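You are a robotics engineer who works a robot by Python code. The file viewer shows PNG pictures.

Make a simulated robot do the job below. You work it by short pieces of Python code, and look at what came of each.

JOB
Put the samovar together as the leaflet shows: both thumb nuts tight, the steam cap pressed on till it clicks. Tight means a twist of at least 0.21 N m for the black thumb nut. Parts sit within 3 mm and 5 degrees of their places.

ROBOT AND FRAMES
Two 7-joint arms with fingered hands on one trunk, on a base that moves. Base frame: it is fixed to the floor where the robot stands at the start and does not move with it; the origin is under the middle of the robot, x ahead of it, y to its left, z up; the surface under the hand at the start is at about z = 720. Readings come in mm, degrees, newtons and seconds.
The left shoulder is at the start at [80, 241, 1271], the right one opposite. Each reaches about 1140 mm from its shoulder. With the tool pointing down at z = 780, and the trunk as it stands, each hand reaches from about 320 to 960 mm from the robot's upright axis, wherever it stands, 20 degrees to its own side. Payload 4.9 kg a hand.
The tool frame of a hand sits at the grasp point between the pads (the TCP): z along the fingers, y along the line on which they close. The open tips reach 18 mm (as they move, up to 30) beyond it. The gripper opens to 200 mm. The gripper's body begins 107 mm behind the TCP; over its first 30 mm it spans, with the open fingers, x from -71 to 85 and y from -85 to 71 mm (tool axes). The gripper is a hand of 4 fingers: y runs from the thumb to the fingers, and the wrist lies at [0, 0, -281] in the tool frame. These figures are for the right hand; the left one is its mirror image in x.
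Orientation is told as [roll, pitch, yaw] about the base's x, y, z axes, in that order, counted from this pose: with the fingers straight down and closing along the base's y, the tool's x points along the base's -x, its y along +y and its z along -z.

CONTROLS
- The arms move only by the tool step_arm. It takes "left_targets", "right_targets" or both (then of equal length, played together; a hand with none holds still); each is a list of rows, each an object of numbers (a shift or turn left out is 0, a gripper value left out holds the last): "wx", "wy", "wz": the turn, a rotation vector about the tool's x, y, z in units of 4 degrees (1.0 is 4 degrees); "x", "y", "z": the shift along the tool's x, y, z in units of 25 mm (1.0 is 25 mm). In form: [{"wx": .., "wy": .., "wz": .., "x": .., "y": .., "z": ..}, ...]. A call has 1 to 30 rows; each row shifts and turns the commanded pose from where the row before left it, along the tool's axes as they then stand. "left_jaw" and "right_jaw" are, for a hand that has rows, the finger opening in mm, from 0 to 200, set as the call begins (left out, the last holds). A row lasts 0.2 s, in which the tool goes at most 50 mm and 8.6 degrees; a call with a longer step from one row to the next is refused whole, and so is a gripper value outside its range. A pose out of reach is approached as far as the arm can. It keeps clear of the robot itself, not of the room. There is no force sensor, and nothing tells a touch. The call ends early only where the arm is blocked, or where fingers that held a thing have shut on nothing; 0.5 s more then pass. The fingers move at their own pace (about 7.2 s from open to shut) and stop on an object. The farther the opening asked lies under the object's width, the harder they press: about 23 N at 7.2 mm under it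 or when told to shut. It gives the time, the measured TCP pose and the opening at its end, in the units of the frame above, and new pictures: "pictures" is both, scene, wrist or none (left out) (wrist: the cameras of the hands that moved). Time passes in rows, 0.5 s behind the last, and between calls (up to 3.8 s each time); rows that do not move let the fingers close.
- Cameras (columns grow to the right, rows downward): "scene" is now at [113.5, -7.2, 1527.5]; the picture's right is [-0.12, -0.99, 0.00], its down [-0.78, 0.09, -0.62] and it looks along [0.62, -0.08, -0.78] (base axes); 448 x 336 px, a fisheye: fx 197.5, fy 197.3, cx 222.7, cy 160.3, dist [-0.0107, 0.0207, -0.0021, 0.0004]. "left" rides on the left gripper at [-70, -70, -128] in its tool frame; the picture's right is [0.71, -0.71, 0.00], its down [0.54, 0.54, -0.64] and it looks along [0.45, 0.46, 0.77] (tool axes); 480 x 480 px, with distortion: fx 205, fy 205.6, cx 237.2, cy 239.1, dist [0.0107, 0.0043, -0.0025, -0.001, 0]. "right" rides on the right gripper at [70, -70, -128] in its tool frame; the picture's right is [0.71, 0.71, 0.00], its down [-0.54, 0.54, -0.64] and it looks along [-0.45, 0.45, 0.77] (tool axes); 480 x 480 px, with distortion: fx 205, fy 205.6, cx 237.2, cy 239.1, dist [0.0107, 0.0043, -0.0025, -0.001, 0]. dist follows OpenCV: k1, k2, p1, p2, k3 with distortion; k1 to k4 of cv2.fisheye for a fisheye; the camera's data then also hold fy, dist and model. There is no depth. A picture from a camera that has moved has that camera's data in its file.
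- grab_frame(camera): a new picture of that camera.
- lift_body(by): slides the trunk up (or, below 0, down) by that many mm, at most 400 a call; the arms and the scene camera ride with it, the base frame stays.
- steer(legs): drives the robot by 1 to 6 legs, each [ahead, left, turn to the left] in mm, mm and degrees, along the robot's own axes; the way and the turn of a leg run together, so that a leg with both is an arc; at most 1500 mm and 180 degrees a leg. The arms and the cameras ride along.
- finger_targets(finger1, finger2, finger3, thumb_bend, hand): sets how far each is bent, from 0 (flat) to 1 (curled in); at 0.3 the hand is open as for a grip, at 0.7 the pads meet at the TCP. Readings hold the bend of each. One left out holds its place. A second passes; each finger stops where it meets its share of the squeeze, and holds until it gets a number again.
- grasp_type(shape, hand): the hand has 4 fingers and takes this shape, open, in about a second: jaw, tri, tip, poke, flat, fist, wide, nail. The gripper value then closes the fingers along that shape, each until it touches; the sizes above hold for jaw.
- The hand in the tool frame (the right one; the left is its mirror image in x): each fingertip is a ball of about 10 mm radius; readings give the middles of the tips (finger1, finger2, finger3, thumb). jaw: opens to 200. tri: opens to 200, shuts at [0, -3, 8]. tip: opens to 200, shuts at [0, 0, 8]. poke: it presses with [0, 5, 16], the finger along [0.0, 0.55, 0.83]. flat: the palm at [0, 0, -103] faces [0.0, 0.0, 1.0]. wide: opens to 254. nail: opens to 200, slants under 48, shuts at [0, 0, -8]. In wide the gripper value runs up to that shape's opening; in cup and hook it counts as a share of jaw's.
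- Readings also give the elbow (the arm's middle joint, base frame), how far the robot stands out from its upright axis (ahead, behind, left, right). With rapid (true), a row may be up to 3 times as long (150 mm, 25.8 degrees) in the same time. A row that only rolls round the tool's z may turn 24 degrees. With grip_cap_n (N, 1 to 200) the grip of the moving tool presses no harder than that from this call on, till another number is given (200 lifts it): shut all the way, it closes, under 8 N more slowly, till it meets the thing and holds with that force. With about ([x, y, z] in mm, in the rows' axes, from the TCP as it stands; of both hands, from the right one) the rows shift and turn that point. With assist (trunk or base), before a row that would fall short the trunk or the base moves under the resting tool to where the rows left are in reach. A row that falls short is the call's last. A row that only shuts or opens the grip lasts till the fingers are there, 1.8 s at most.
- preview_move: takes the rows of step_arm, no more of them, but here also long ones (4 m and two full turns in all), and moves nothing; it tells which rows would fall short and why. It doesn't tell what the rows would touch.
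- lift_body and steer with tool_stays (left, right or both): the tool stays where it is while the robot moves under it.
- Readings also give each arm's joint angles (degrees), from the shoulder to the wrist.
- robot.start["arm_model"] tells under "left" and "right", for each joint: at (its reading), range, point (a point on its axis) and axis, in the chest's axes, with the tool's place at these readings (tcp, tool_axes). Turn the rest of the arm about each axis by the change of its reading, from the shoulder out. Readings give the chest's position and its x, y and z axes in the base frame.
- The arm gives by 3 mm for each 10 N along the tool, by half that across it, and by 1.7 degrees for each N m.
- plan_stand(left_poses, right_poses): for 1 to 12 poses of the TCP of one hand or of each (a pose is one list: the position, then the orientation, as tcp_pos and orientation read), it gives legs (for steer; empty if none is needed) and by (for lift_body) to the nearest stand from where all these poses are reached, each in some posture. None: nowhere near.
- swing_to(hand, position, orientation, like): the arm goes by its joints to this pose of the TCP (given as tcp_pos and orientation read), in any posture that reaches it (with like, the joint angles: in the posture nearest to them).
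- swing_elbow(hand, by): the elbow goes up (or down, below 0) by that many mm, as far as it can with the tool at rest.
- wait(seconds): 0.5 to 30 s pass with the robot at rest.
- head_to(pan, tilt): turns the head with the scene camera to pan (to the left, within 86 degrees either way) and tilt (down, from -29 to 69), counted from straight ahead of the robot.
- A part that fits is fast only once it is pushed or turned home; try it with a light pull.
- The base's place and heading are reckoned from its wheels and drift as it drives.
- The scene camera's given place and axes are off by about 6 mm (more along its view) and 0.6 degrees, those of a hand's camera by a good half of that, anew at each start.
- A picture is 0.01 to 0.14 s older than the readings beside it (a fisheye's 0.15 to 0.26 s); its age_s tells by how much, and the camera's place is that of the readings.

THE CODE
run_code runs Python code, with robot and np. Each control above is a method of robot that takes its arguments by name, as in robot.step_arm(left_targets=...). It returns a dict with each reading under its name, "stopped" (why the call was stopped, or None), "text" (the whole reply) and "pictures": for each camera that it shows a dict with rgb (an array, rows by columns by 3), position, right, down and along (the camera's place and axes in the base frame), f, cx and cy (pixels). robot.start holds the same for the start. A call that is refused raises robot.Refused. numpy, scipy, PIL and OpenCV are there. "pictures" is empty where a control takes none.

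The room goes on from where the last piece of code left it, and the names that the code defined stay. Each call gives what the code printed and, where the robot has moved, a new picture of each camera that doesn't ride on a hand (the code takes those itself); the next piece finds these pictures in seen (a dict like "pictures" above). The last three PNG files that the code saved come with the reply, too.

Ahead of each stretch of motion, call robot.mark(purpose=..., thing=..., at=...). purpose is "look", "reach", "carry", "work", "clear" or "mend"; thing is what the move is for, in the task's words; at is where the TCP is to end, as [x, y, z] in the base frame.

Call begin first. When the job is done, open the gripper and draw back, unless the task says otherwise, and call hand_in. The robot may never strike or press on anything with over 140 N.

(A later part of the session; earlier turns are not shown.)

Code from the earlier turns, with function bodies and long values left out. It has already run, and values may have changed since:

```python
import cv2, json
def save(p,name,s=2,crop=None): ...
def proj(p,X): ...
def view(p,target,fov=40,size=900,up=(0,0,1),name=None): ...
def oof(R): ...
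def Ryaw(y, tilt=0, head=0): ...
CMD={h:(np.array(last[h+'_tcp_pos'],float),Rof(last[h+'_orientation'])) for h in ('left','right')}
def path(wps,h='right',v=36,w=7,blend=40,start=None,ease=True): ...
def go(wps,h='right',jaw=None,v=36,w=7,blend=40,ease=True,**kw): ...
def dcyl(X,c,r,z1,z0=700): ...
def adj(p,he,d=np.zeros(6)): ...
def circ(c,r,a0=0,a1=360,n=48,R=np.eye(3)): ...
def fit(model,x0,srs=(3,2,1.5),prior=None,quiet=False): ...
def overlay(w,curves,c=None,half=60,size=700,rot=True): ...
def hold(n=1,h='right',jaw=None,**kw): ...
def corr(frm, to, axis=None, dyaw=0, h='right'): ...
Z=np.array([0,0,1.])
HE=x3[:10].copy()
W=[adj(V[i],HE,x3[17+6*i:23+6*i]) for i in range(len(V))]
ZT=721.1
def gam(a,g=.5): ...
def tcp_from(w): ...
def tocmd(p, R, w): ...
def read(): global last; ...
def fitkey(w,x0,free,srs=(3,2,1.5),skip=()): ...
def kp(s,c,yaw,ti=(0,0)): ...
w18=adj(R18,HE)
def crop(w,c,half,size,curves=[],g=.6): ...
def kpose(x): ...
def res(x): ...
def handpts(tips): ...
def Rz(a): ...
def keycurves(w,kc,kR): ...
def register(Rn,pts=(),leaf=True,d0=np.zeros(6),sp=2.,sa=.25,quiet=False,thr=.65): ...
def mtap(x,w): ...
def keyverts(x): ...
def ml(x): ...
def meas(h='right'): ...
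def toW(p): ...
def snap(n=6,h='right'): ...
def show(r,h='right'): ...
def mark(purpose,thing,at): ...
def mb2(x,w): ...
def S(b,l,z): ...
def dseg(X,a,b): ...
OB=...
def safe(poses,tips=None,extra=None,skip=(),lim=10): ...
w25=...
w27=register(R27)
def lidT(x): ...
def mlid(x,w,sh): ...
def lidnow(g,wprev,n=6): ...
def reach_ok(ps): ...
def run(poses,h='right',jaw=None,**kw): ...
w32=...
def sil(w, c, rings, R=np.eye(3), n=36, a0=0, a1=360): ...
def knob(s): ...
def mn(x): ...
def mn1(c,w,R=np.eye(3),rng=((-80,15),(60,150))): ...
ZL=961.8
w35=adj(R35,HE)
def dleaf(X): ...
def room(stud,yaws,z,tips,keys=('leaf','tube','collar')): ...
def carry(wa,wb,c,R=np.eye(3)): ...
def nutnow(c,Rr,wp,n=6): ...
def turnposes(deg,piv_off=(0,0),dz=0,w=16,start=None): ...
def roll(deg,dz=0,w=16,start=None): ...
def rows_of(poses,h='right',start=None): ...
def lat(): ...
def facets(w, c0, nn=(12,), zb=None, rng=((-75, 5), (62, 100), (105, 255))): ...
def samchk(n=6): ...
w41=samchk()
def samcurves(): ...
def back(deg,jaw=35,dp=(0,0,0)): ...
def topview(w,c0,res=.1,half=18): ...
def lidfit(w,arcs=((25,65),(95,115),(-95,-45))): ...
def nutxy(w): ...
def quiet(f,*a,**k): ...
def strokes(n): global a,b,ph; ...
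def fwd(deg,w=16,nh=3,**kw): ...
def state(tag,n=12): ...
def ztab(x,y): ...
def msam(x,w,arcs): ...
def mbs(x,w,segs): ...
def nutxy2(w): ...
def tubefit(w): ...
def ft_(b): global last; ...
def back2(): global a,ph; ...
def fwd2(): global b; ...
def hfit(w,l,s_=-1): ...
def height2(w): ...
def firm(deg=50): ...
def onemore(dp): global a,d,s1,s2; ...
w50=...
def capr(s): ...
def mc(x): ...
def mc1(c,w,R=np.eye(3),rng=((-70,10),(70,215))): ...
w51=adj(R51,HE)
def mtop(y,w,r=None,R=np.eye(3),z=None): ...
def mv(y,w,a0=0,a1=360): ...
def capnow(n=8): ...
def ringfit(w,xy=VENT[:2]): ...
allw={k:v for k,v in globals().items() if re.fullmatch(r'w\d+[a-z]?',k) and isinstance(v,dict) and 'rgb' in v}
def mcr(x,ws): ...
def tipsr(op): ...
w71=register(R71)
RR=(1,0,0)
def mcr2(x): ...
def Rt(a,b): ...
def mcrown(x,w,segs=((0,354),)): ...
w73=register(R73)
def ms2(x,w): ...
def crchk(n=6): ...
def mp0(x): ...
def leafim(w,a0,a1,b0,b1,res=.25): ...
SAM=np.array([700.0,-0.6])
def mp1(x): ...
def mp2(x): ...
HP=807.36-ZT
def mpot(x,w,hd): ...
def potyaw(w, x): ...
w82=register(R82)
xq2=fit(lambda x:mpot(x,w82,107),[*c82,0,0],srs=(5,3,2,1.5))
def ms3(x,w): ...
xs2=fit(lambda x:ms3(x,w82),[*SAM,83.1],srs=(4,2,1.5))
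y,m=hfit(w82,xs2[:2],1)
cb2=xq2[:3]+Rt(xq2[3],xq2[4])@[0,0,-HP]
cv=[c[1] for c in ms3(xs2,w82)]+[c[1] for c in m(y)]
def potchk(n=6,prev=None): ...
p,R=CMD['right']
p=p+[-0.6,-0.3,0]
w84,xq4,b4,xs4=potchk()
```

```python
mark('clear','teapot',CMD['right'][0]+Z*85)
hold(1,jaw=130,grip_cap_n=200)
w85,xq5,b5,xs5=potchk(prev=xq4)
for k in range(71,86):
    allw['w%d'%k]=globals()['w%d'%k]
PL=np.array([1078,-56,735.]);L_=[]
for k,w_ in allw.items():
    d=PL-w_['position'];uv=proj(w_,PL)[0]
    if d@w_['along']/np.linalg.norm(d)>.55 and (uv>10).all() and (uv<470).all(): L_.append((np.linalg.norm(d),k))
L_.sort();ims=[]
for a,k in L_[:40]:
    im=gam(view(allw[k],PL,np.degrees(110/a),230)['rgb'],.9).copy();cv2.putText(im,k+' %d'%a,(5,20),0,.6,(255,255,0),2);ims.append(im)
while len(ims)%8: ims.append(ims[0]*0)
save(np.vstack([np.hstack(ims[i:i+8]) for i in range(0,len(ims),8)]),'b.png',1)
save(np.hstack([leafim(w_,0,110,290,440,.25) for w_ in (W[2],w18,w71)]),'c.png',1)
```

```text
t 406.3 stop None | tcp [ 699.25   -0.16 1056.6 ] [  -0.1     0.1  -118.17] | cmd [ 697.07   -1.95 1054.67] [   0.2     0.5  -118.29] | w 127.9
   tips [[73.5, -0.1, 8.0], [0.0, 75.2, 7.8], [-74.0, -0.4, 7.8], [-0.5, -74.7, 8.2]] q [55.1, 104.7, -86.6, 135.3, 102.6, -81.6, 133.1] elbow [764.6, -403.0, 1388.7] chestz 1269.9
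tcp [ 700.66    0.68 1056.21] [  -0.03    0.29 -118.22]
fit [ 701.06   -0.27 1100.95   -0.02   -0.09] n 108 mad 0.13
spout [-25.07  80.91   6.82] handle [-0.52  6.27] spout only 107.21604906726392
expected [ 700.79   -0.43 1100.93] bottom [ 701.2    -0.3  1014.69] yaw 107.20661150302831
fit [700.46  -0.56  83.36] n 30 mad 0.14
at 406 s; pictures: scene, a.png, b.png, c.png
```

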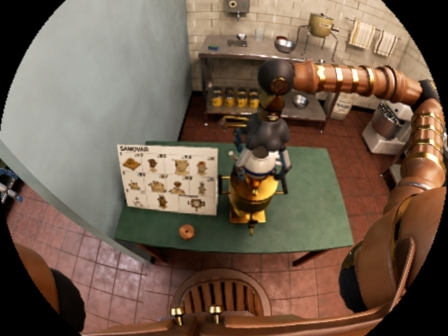

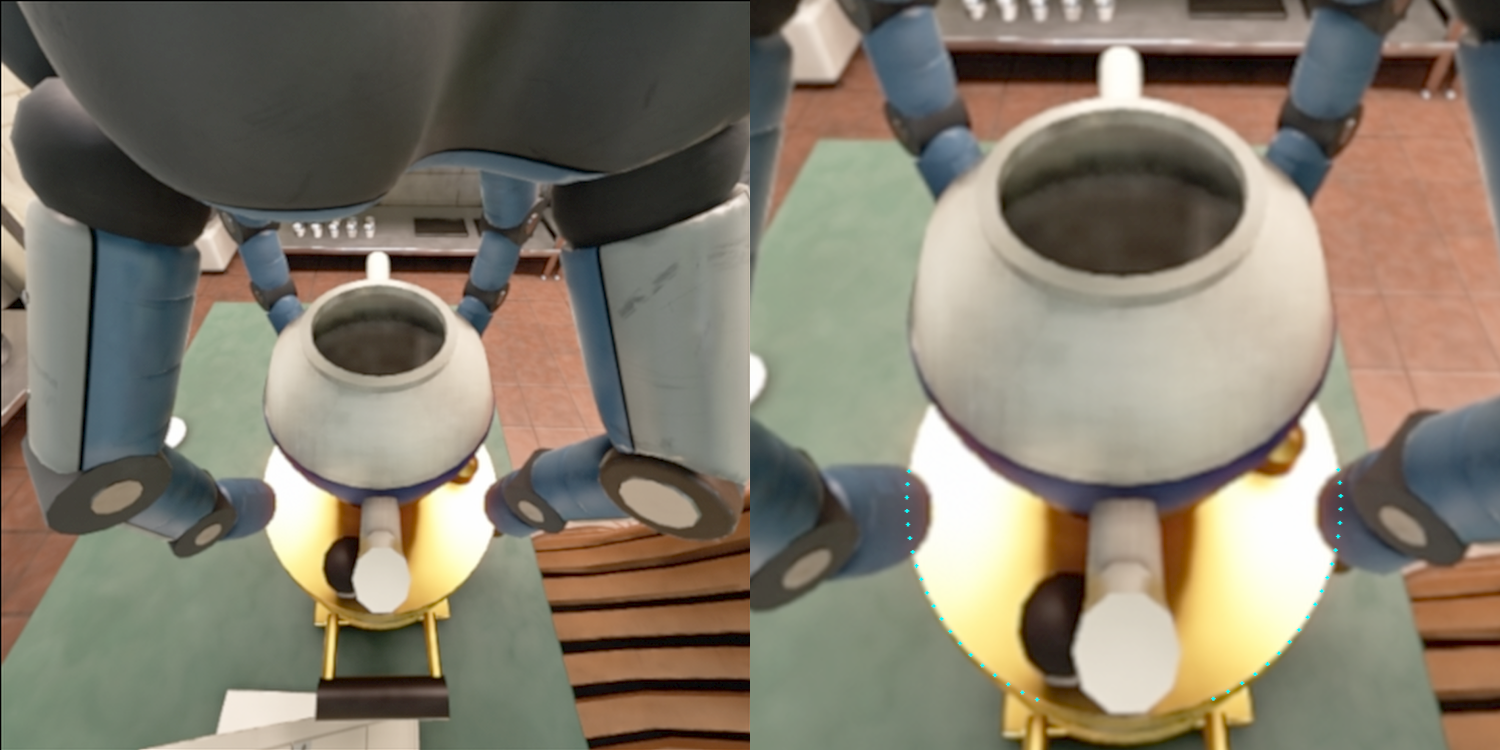

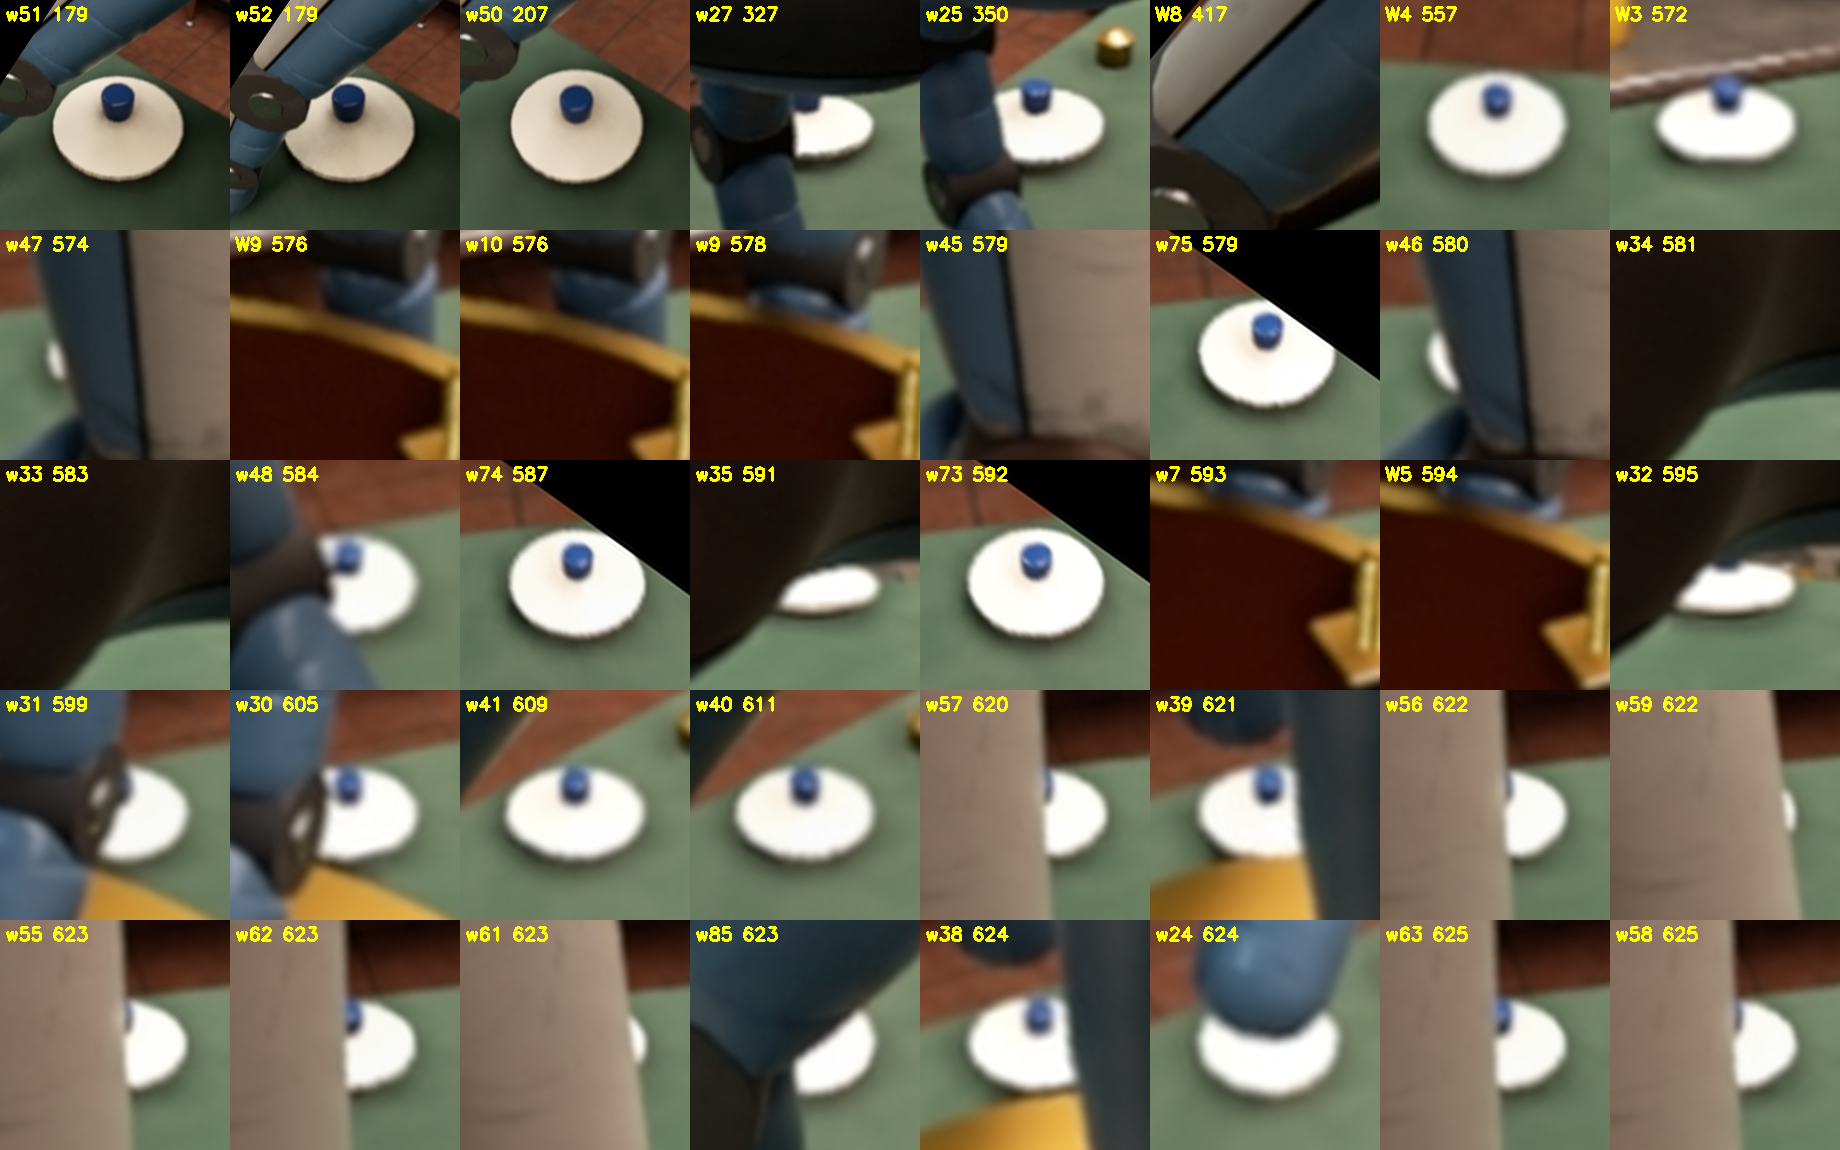

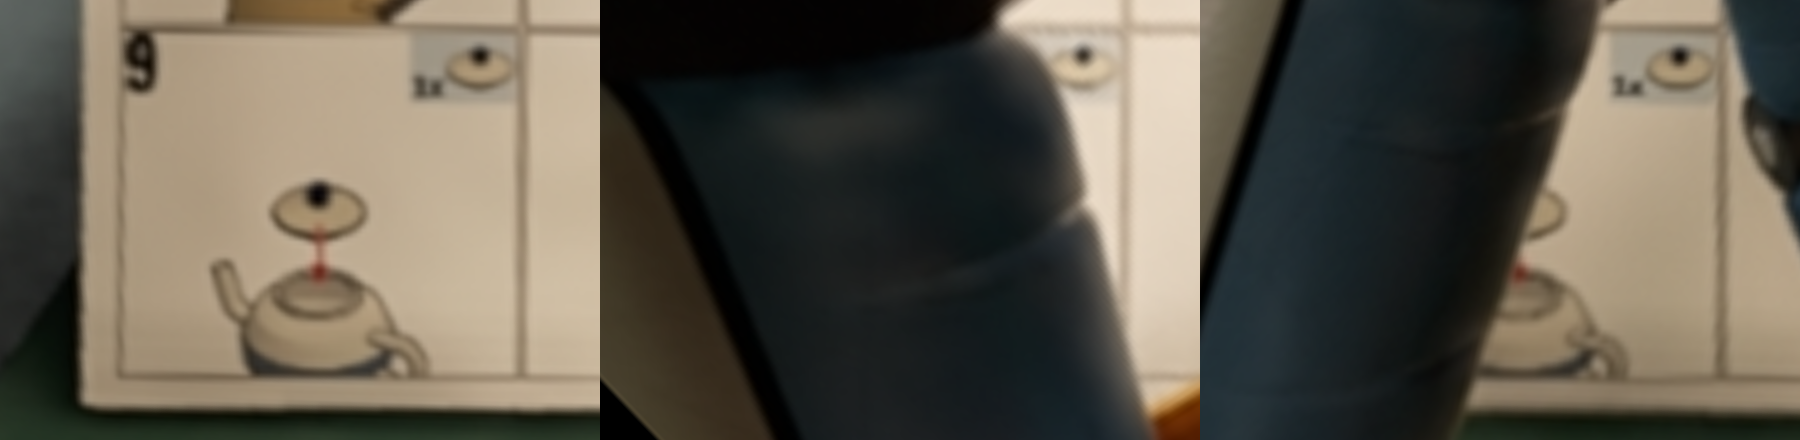

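```python
def mlid(x,ws):
    c=np.array([x[0],x[1],0]);out=[]
    for w_,a0,a1,kn in ws:
        d=w_['position']-c;h=np.degrees(np.arctan2(d[1],d[0]))
        out.append((w_,circ(c+Z*x[2],x[3],h+a0,h+a1,40),RR,0))
        if kn: out.append((w_,sil(w_,c,[(x[4],x[5]),(x[6],x[7]-1.5),(x[6]-1.5,x[7])],n=30,a0=kn[0],a1=kn[1]),RR,0))
    return out
wl=[(w51,-140,140,(0,350)),(w50,-170,170,(0,350)),(w25,-30,120,(80,280)),(w27,-10,110,None),(W[4],-170,170,None),(w73,-140,140,None),(w41,-140,140,None)]
xl=fit(lambda x:mlid(x,wl),[1079,-57,729,31.5,6,738,7.5,749],srs=(4,3,2,1.5))
c=np.array([xl[0],xl[1],0]);ims=[]
for w_ in (w51,w50,w25,w27,w32,w35):
    a=np.linalg.norm(PL-w_['position']);v_=view(w_,c+Z*735,np.degrees(90/a),600)
    cv=[circ(c+Z*xl[2],xl[3]),circ(c+Z*ZT,25),sil(w_,c,[(xl[4],xl[5]),(xl[6],xl[7]-1.5),(xl[6]-1.5,xl[7])],n=24)]
    ims.append(gam(overlay(v_,cv,c=(300,300),half=300,size=600,rot=False),.7))
save(np.vstack([np.hstack(ims[:3]),np.hstack(ims[3:])]),'a.png',1)
```

```text
fit [1078.42  -56.72  730.82   32.72    6.85  738.76    7.45  751.61] n 354 mad 0.24
at 406 s; pictures: a.png
```

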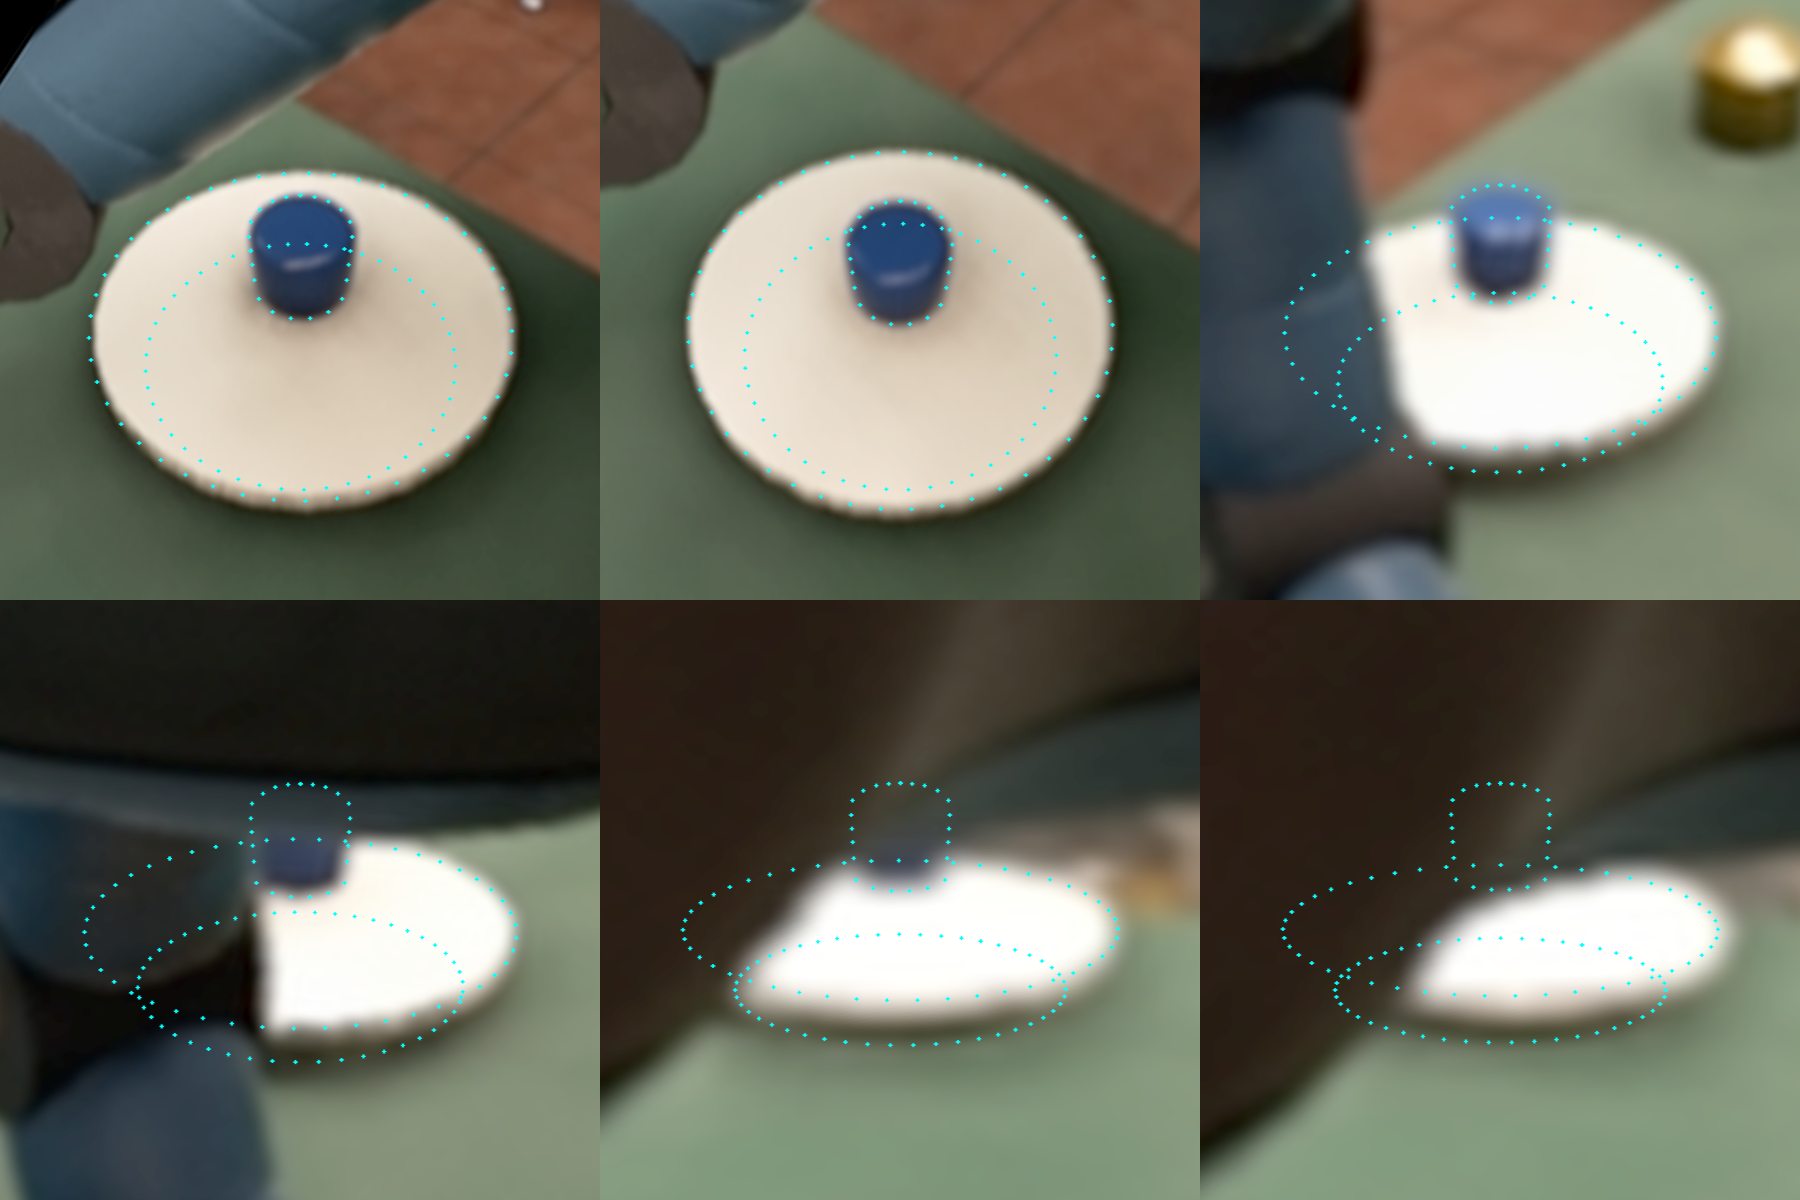

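```python
PLc=np.array([xl[0],xl[1],0]);PS=xq5[:3].copy();u107=np.array([np.cos(np.radians(107.2)),np.sin(np.radians(107.2)),0])
OB['pot']=lambda X:np.min([dcyl(X,PS,53.5,1080,1015),dcyl(X,PS,45,1092,1015),dcyl(X,PS,33,1101,1015),dseg(X,PS+u107*85-Z*12,PS-u107*78-Z*20)-9,dseg(X,PS+u107*70-Z*45,PS-u107*75-Z*55)-12],axis=0)
p0=CMD['right'][0]
ps=path([(p0+[0,0,86],None)],v=30);assert safe(ps,lim=5)
run(ps)
R86=snap(8);w86=register(R86);print(tcp_from(w86)[0],oof(tcp_from(w86)[1]))
xq6=fit(lambda x:mpot(x,w86,107),xq5,srs=(4,3,2,1.5));xs6=fit(lambda x:ms3(x,w86),[*SAM,83.1],srs=(4,2,1.5))
ps=path([((880,-30,1142),Ryaw(-115)),((1060,-57,930),Ryaw(-112)),((PLc[0]-1,PLc[1]-1.5,782),Ryaw(-112))],v=38,blend=60)
assert safe(ps,lim=8) and safe(ps,tipsr(90),lim=8) and safe(ps[5:],tipsr(36),lim=8,skip=('potlid',))
mark('reach','teapot lid',(PLc[0],PLc[1],756))
run(ps,jaw=36)
R87=snap(8);w87=register(R87);print(tcp_from(w87)[0],oof(tcp_from(w87)[1]))
c=PLc;cv=[circ(c+Z*xl[2],xl[3]),sil(w87,c,[(xl[4],xl[5]),(xl[6],xl[7]-1.5),(xl[6]-1.5,xl[7])],n=24)]
save(np.hstack([crop(w86,(240,240),160,600),crop(w87,(240,240),240,600),crop(w87,c+Z*740,60,600,cv)]),'a.png',1)
```

```text
5 rows; hand {'tube': (59, 0), 'pot': (6, 0), 'collar': (74, 0), 'nutL': (57, 0), 'nutR': (57, 0), 'crown': (27, 0)} arm {} jmargin 12 q [ 56. 110. -76. 132. 113. -86. 131.]
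t 407.8 stop None | tcp [ 700.54   -0.68 1144.1 ] [  -0.1     0.2  -118.17] | cmd [ 697.07   -1.95 1140.67] [   0.2     0.5  -118.29] | w 128.0
   tips [[73.5, -0.1, 8.0], [0.0, 75.2, 7.8], [-74.0, -0.4, 7.8], [-0.5, -74.7, 8.2]] q [56.5, 108.2, -75.3, 131.8, 113.0, -88.0, 130.7] elbow [752.0, -407.3, 1419.0] chestz 1269.7
reg table 24 leaf 0 d [ 0.53  1.39  0.06  0.03 -0.2   0.02] sd [1.51 1.34 0.73 0.13 0.14 0.06] mad 0.29 []
[ 701.91    0.47 1143.72] [  -0.12    0.32 -118.14]
fit [ 701.74    0.42 1101.34    3.31    1.17] n 95 mad 0.28
fit [701.13  -0.72  83.57] n 39 mad 0.13
18 rows; hand {'pot': (21, 1), 'table': (42, 17), 'potlid': (31, 17)} arm {} jmargin 16 q [  44.   79. -102.   68.   84.  -75.   73.]
18 rows; hand {'pot': (21, 1), 'table': (42, 17), 'potlid': (17, 17)} arm {} jmargin 16 q [  44.   79. -102.   68.   84.  -75.   73.]
13 rows; hand {'table': (42, 12)} arm {} jmargin 21 q [  44.   79. -102.   68.   84.  -75.   73.]
t 411.8 stop None | tcp [1078.71  -56.52  783.  ] [  -0.6    -0.2  -111.97] | cmd [1077.42  -58.22  782.  ] [   0.    0. -112.] | w 36.1
   tips [[26.9, 0.7, 8.2], [0.0, 27.0, 7.6], [-28.3, -0.4, 8.7], [-0.2, -27.8, 8.1]] q [44.7, 78.5, -101.2, 68.2, 83.7, -75.6, 72.5] elbow [797.7, -330.2, 1174.3] chestz 1271.5
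no matches
[1079.69  -57.55  782.08] [  -0.63   -0.29 -112.07]
at 412 s; pictures: scene, a.png
```

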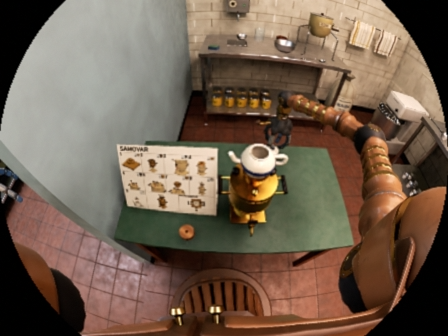

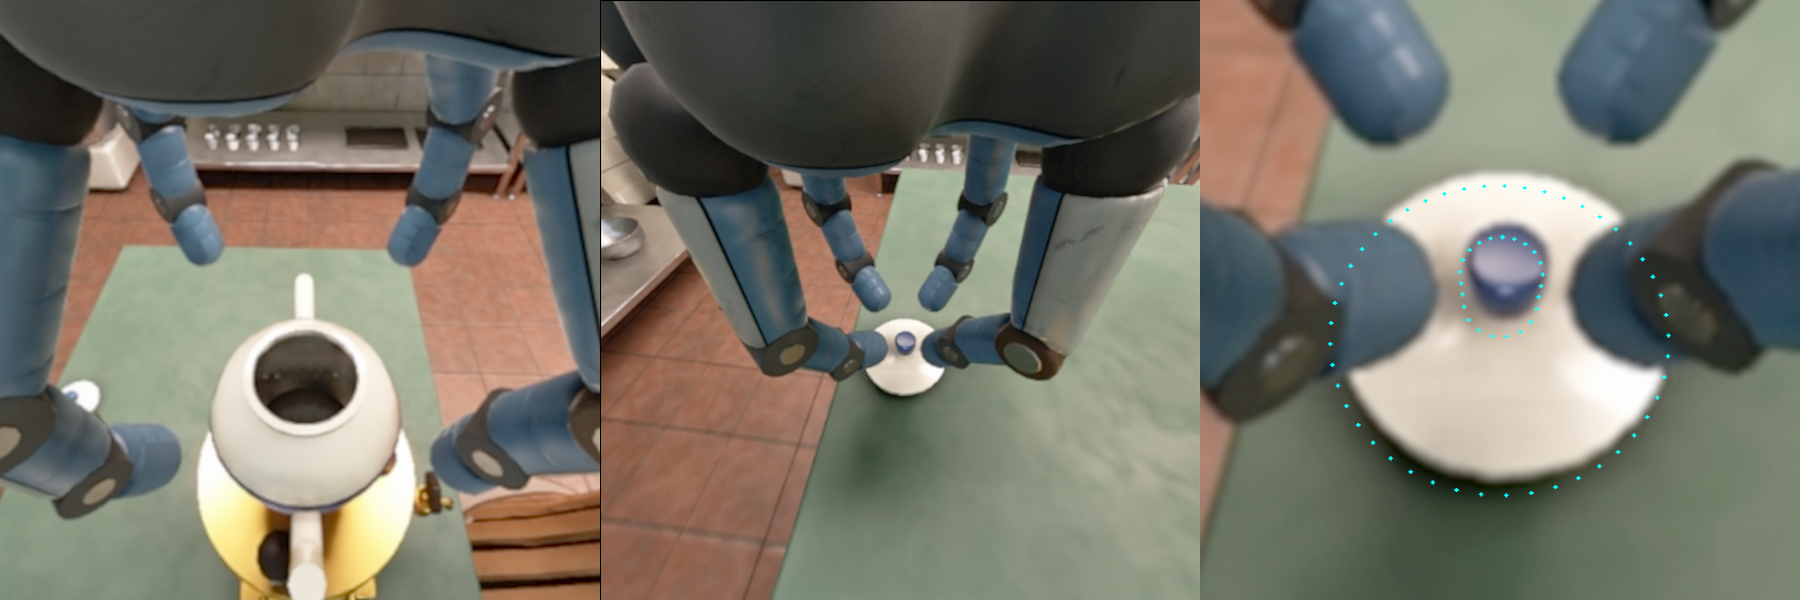

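```python
def mlid2(x):
    y=x.copy();y[:2]+=x[8:10]
    return mlid(x,wl[:4])+mlid(y,[(w87,-70,70,(0,350)),(w87,140,220,None)])
xl2=fit(mlid2,[*xl,0,-3.5],srs=(4,3,2,1.5),prior=lambda y:y[8:10]*.7)
def ml1(x,w):
    y=xl2[:8].copy();y[:2]=x[:2];y[[2,5,7]]+=x[2];return mlid(y,[(w,-70,70,(0,350)),(w,140,220,None)])
x7=fit(lambda x:ml1(x,w87),[*(xl2[:2]+xl2[8:10]),0],prior=lambda y:y[2]*1)
def mpot(x,w,hd):
    R=Rt(x[3],x[4]);c=x[:3]
    return [(w,circ(c,26.85,0,354,60,R=R),RR,0),(w,circ(c+R@[0,0,-33],53.16,hd-75,hd+75,50,R=R),RR,-1)]
xq6=fit(lambda x:mpot(x,w86,107),xq5,srs=(4,3,2,1.5));print(fit(lambda x:mpot(x,w85,107),xq5))
save(np.hstack([crop(w87,PLc+Z*740,50,750,[m[1] for m in ml1(x7,w87)],g=1),crop(w86,xq6[:3]-Z*20,70,750,[m[1] for m in mpot(xq6,w86,107)],g=1)]),'a.png',1)
```

```text
fit [1078.39  -56.86  730.97   32.6     6.68  738.64    7.61  751.51    0.25
   -3.33] n 349 mad 0.21
fit [1078.67  -60.27   -0.13] n 108 mad 0.12
fit [ 702.04   -0.79 1099.4     0.62    0.38] n 110 mad 0.13
fit [ 701.06   -0.26 1100.97   -0.02   -0.09] n 110 mad 0.13
[ 701.06   -0.26 1100.97   -0.02   -0.09]
at 412 s; pictures: a.png
```

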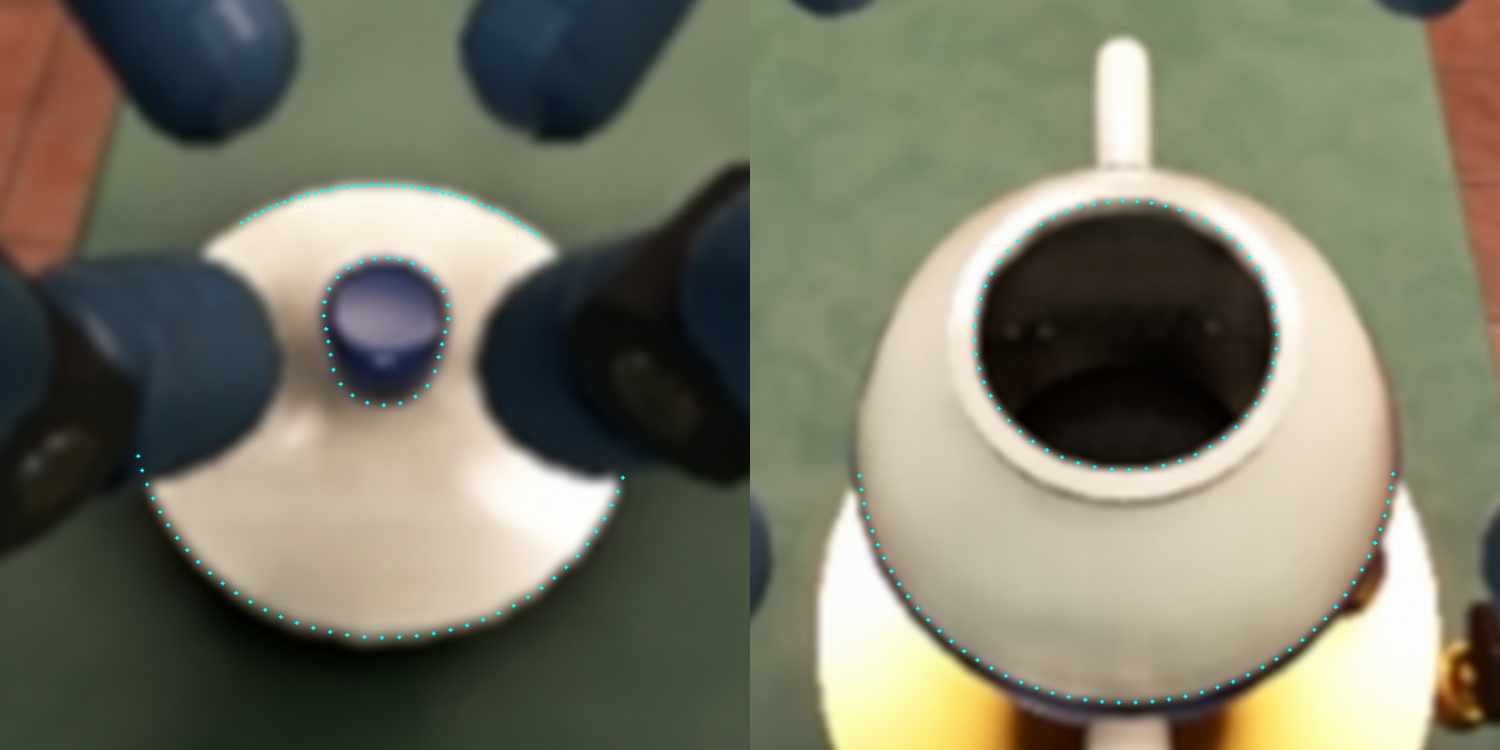

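```python
p,R=tocmd((x7[0],x7[1],755.6),Ryaw(-112),w87)
go([(p+Z*10,R),(p,R)],v=12,blend=5,jaw=28)
R88=snap(8);w88=adj(R88,HE);t,T=tcp_from(w88);print(t,oof(T))
def ml3(x,w):
    y=xl2[:8].copy();y[:2]=x[:2];y[[2,5,7]]+=x[2];return mlid(y,[(w,-45,45,(0,350)),(w,100,120,None),(w,240,260,None)])
x8=fit(lambda x:ml3(x,w88),x7,srs=(4,3,2,1.5),prior=lambda y:y[2]*1)
save(np.hstack([crop(w88,PLc+Z*740,70,750,[m[1] for m in ml3(x8,w88)],g=.7),crop(w88,(240,240),200,750)]),'a.png',1)
```

```text
t 412.8 stop None | tcp [1077.06  -61.    754.8 ] [   0.2    -0.1  -111.77] | cmd [1076.39  -60.94  755.52] [   0.63    0.29 -111.93] | w 28.0
   tips [[23.0, -1.2, 7.0], [-0.1, 23.0, 8.4], [-24.7, -0.1, 8.8], [0.3, -24.3, 8.0]] q [44.6, 77.2, -103.1, 67.5, 82.5, -73.1, 72.4] elbow [790.5, -329.7, 1161.7] chestz 1271.6
[1077.56  -60.35  754.29] [   0.16   -0.25 -111.87]
fit [1077.68  -58.88   -0.55] n 117 mad 0.13
at 413 s; pictures: scene, a.png
```

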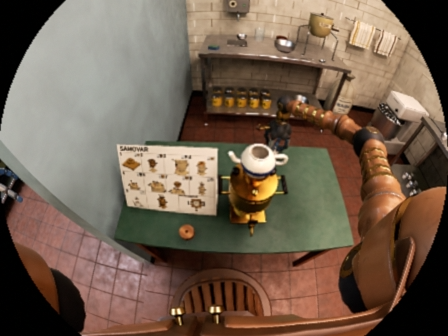

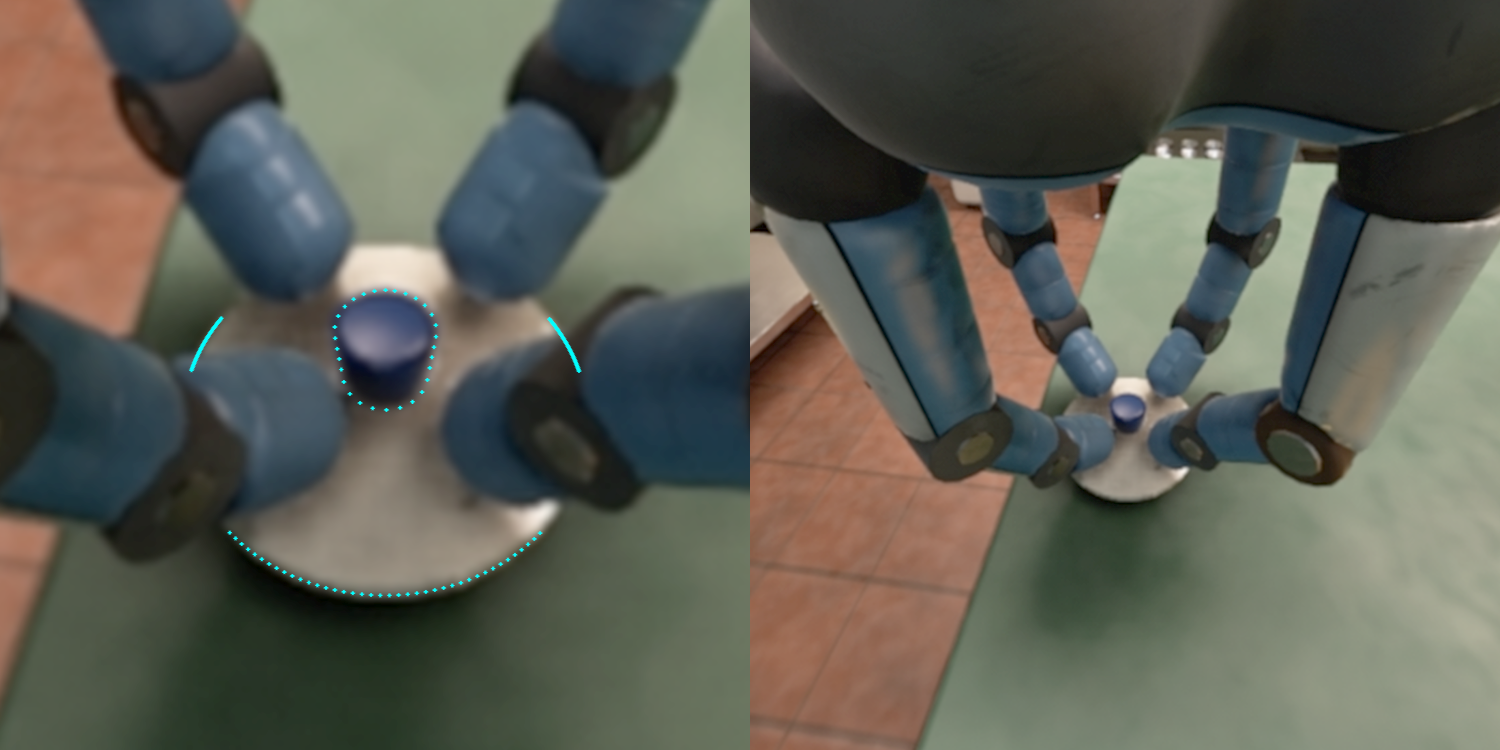

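```python
p,R=CMD['right'];p=p+[0,0.9,0.3]
run([(p,R)]*4,jaw=3,grip_cap_n=14)
R89=snap(6);w89=adj(R89,HE);t,T=tcp_from(w89);print(t,oof(T))
save(crop(w89,PLc+Z*740,70,750,[],g=.7),'a.png',1)
```

```text
t 414.6 stop None | tcp [1076.96  -61.    755.  ] [   0.3    -0.1  -111.77] | cmd [1076.39  -60.04  755.82] [   0.63    0.29 -111.93] | w 10.8
   tips [[16.0, 0.4, 8.2], [0.2, 14.7, 8.7], [-12.6, 0.3, 8.2], [-0.1, -13.5, 8.9]] q [44.7, 77.2, -103.1, 67.6, 82.4, -73.1, 72.5] elbow [793.8, -329.3, 1160.8] chestz 1271.6
[1077.5   -60.35  754.4 ] [   0.17   -0.25 -111.87]
at 415 s; pictures: scene, a.png
```

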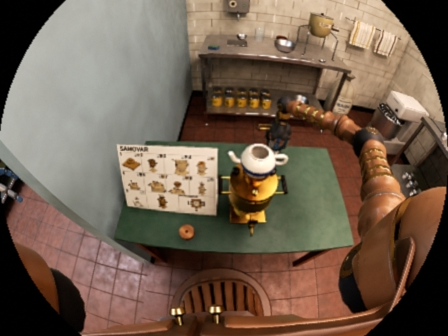

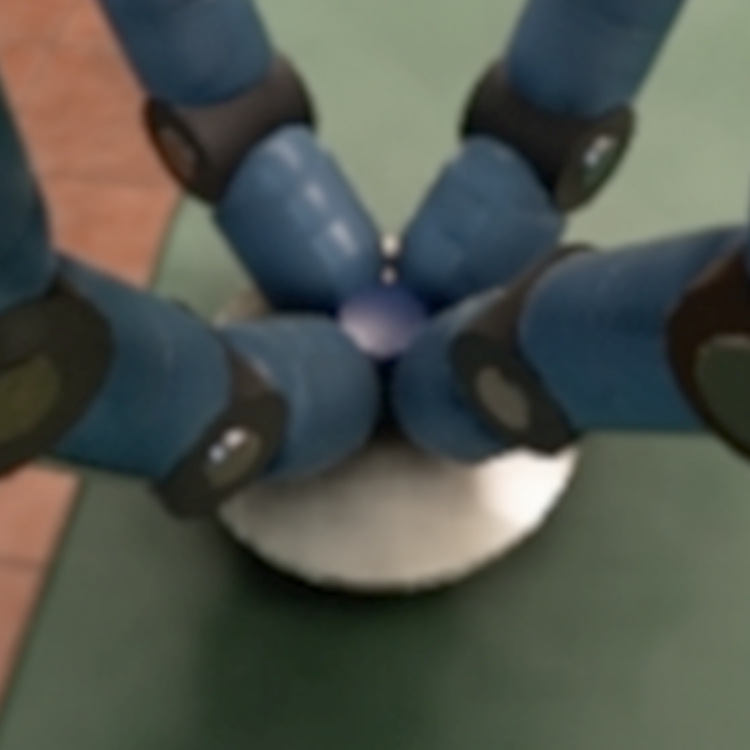

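```python
mark('carry','teapot lid',(PS[0],PS[1],1128))
p0,R0c=CMD['right']
go([(p0+Z*28,None)],v=12)
R90=snap(8);w90=adj(R90,HE);t,T=tcp_from(w90);print(t,oof(T))
c90,Q=carry(w88,w90,np.array([x8[0],x8[1],xl2[2]+x8[2]]));print(c90)
def mlh(x,w,h):
    R=Rt(x[3],x[4]);return [(w,circ(x[:3],32.6,h-55,h+70,50,R=R),RR,-1)]
xh=fit(lambda x:mlh(x,w90,113),[*c90,0,0],srs=(4,3,2,1.5),prior=lambda y:np.r_[(y[:3]+Rt(y[3],y[4])@[0,0,16]-c90-Z*16)*.7,y[3:]*.1])
save(np.hstack([crop(w89,proj(w90,c90+Z*10)[0],70,750,[],g=.7),crop(w90,c90+Z*10,70,750,[circ(xh[:3],32.6,R=Rt(xh[3],xh[4])),circ(xh[:3]+Rt(xh[3],xh[4])@[0,0,20],7,n=16)],g=.7)]),'a.png',1)
```

```text
t 415.9 stop None | tcp [1075.27  -59.58  782.2 ] [   0.3    -0.1  -111.77] | cmd [1076.39  -60.04  783.82] [   0.63    0.29 -111.93] | w 10.8
   tips [[16.0, 0.4, 8.2], [0.2, 14.7, 8.7], [-12.6, 0.3, 8.2], [-0.1, -13.5, 8.9]] q [45.5, 78.8, -101.6, 69.8, 82.9, -75.2, 73.3] elbow [797.7, -336.9, 1176.1] chestz 1271.6
[1077.91  -59.42  782.49] [   0.2    -0.13 -111.71]
[1078.06  -57.91  758.62]
fit [1079.36  -59.66  758.71   -6.59   -0.76] n 53 mad 0.11
at 416 s; pictures: scene, a.png
```

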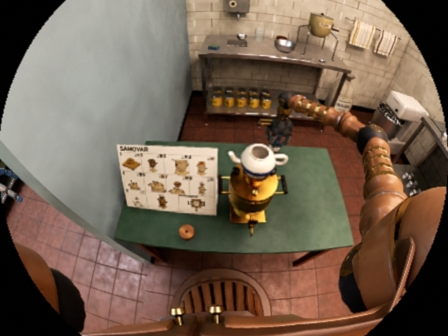

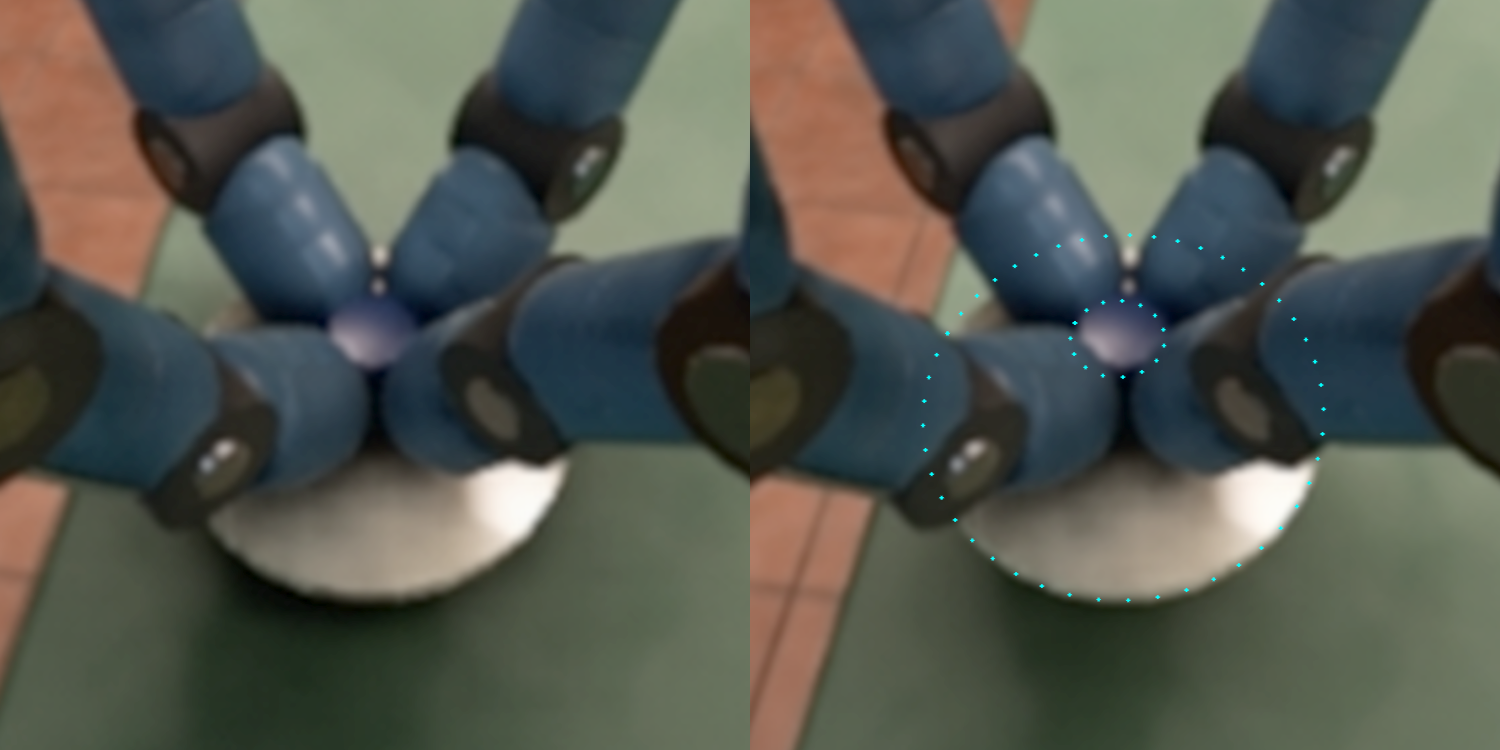

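```python
def mlh(x,w,h):
    R=Rt(x[3],x[4]);return [(w,circ(x[:3],32.6,h-55,h+70,50,R=R),RR,-1),(w,circ(x[:3],32.6,h-134,h-122,6,R=R),(1,-1,0),-1),(w,circ(x[:3],32.6,h+178,h+180,3,R=R),(1,-1,0),-1)]
xh=fit(lambda x:mlh(x,w90,113),[*c90,0,0],srs=(4,3,2,1.5),prior=lambda y:np.r_[(y[2]-c90[2])*.7,y[3:]*.1])
xh0=fit(lambda x:mlh(x,w90,113),[*c90,0,0],srs=(4,3,2,1.5),prior=lambda y:np.r_[(y[2]-c90[2])*.7,y[3:]*10])
save(np.hstack([crop(w90,c90+Z*10,50,750,[circ(x[:3],32.6,R=Rt(x[3],x[4])),circ(x[:3]+Rt(x[3],x[4])@[0,0,20],7,n=16)],g=.6) for x in (xh,xh0)]),'a.png',1)
p0=CMD['right'][0]
ps=path([(p0+[0,0,50],None),((900,-30,1150),Ryaw(-114)),((PS[0]-3,PS[1]-2,1165),Ryaw(-116)),((PS[0]-3,PS[1]-2,1146),Ryaw(-116))],v=34,blend=45)
print(safe(ps,extra=[(22*np.cos(a),22*np.sin(a),26,8) for a in np.arange(8)*np.pi/4],skip=('potlid',),lim=8),reach_ok(ps))
```

```text
fit [1079.47  -60.22  756.12   -4.13    0.99] n 59 mad 0.12
fit [1079.55  -59.39  756.37   -0.     -0.  ] n 56 mad 0.19
21 rows; hand {'pot': (11, 20), 'table': (41, 0)} arm {} jmargin 16 q [ 56. 107. -75. 131. 113. -90. 129.]
True True
at 416 s; pictures: scene, a.png
```

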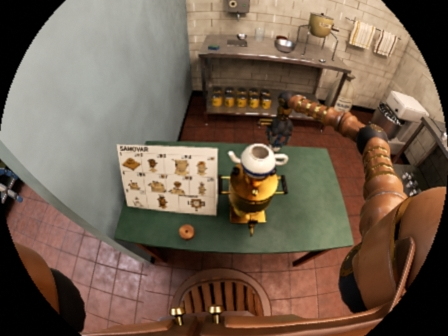

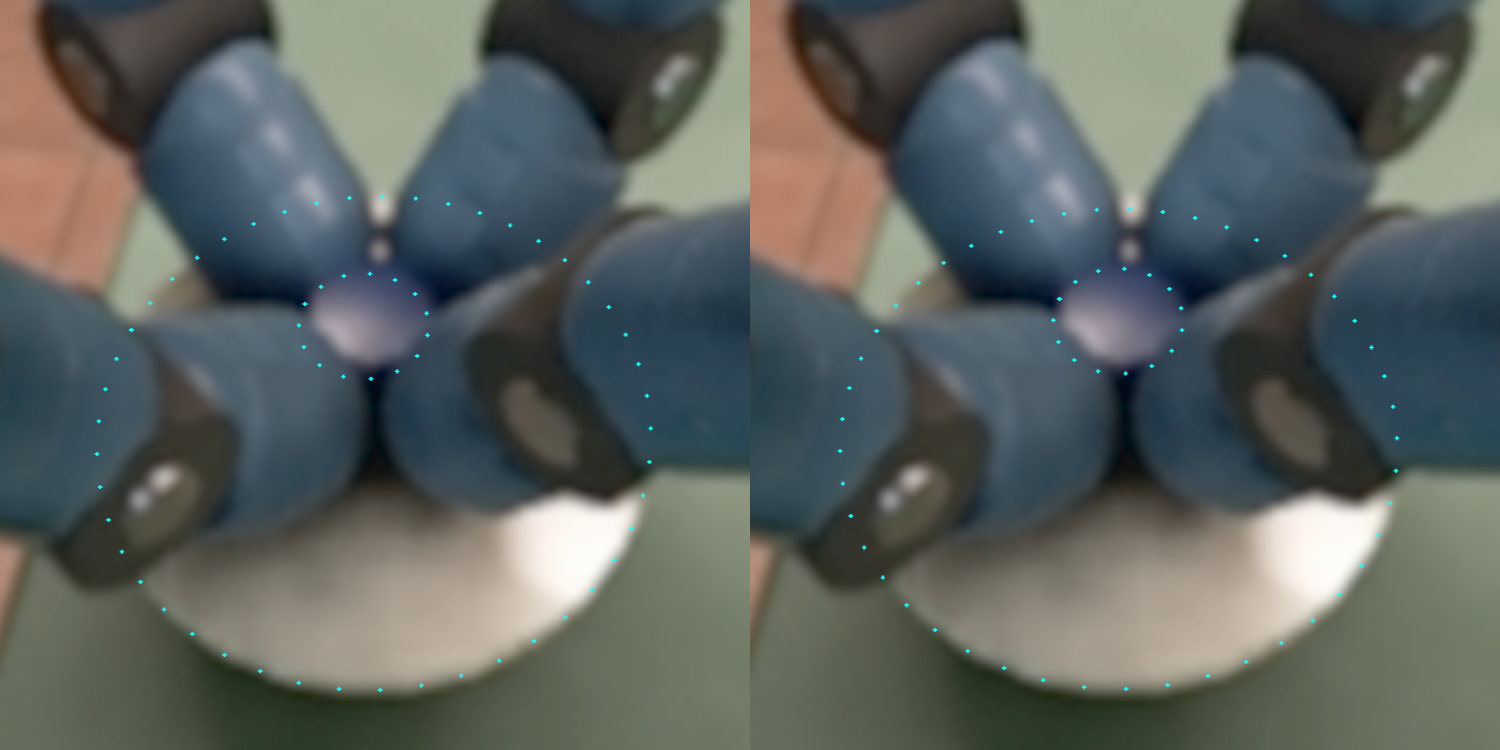

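```python
def mlh(x,w,h):
    R=Rt(x[3],x[4]);r=x[5];return [(w,circ(x[:3],r,h-55,h+70,50,R=R),RR,-1),(w,circ(x[:3],r,h-134,h-122,6,R=R),(1,-1,0),-1),(w,circ(x[:3],r,h+178,h+180,3,R=R),(1,-1,0),-1)]
xh=fit(lambda x:mlh(x,w90,113),[*c90,0,0,32.3],srs=(4,3,2,1.5),prior=lambda y:np.r_[(y[2]-c90[2]-25*np.radians(np.hypot(y[3],y[4])))*10,y[3:5]*.1])
xh0=fit(lambda x:mlh(x,w90,113),[*c90,0,0,32.3],srs=(4,3,2,1.5),prior=lambda y:np.r_[(y[2]-c90[2])*10,y[3:5]*10])
c88=np.array([x8[0],x8[1],xl2[2]+x8[2]])
x88=fit(lambda x:mlh(x,w88,113),[*c88,0,0,32.3],srs=(3,2,1.5),prior=lambda y:np.r_[(y[2]-c88[2])*10,y[3:5]*.1])
run(ps)
R91=snap(8);w91=register(R91);t,T=tcp_from(w91);print(t,oof(T))
c91,Q91=carry(w90,w91,xh0[:3]);print(c91,Q91[:,2])
def mpot2(x,w):
    c=np.array([x[0],x[1],x[2]])
    return [(w,circ(c+[0,0,-33],53.16,107-62,107+62,50),RR,-1),(w,circ(c,31,107-45,107+45,24),RR,-1)]
xs1=fit(lambda x:ms3(x,w91),[*SAM,83.1],srs=(4,2,1.5))
cv=[circ(PS,26.85),circ(PS-Z*33,53.16),circ(PS+u107*84.7-Z*7.3,6.85,n=16)]
save(np.hstack([crop(w91,(240,240),240,750),crop(w91,PS-Z*10,100,750,cv,g=.8)]),'a.png',1)
```

```text
fit [1078.32  -57.63  760.49   -4.19    0.84   31.63] n 59 mad 0.12
fit [1078.97  -58.08  758.62   -0.     -0.     32.13] n 56 mad 0.14
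fit [1077.86  -58.5   730.41   -0.96   -1.49   32.12] n 48 mad 0.12
t 420.6 stop None | tcp [ 700.34   -0.67 1148.9 ] [  -0.3    -0.2  -115.57] | cmd [ 698.06   -2.27 1146.  ] [   0.    0. -116.] | w 10.4
   tips [[16.9, -0.1, 8.0], [0.2, 15.5, 7.0], [-13.1, -0.8, 8.4], [-0.1, -15.6, 7.7]] q [56.4, 108.2, -74.8, 131.2, 113.7, -88.8, 127.9] elbow [752.5, -405.9, 1421.5] chestz 1272.7
reg table 25 leaf 0 d [ 0.16  0.67 -0.37  0.17 -0.05 -0.03] sd [1.5  1.48 0.8  0.15 0.14 0.05] mad 0.19 []
[ 702.45   -1.24 1148.11] [  -0.17    0.01 -115.7 ]
[ 703.48    0.14 1124.23] [ 0. -0.  1.]
fit [700.86  -0.89  83.36] n 40 mad 0.11
at 421 s; pictures: scene, a.png
```

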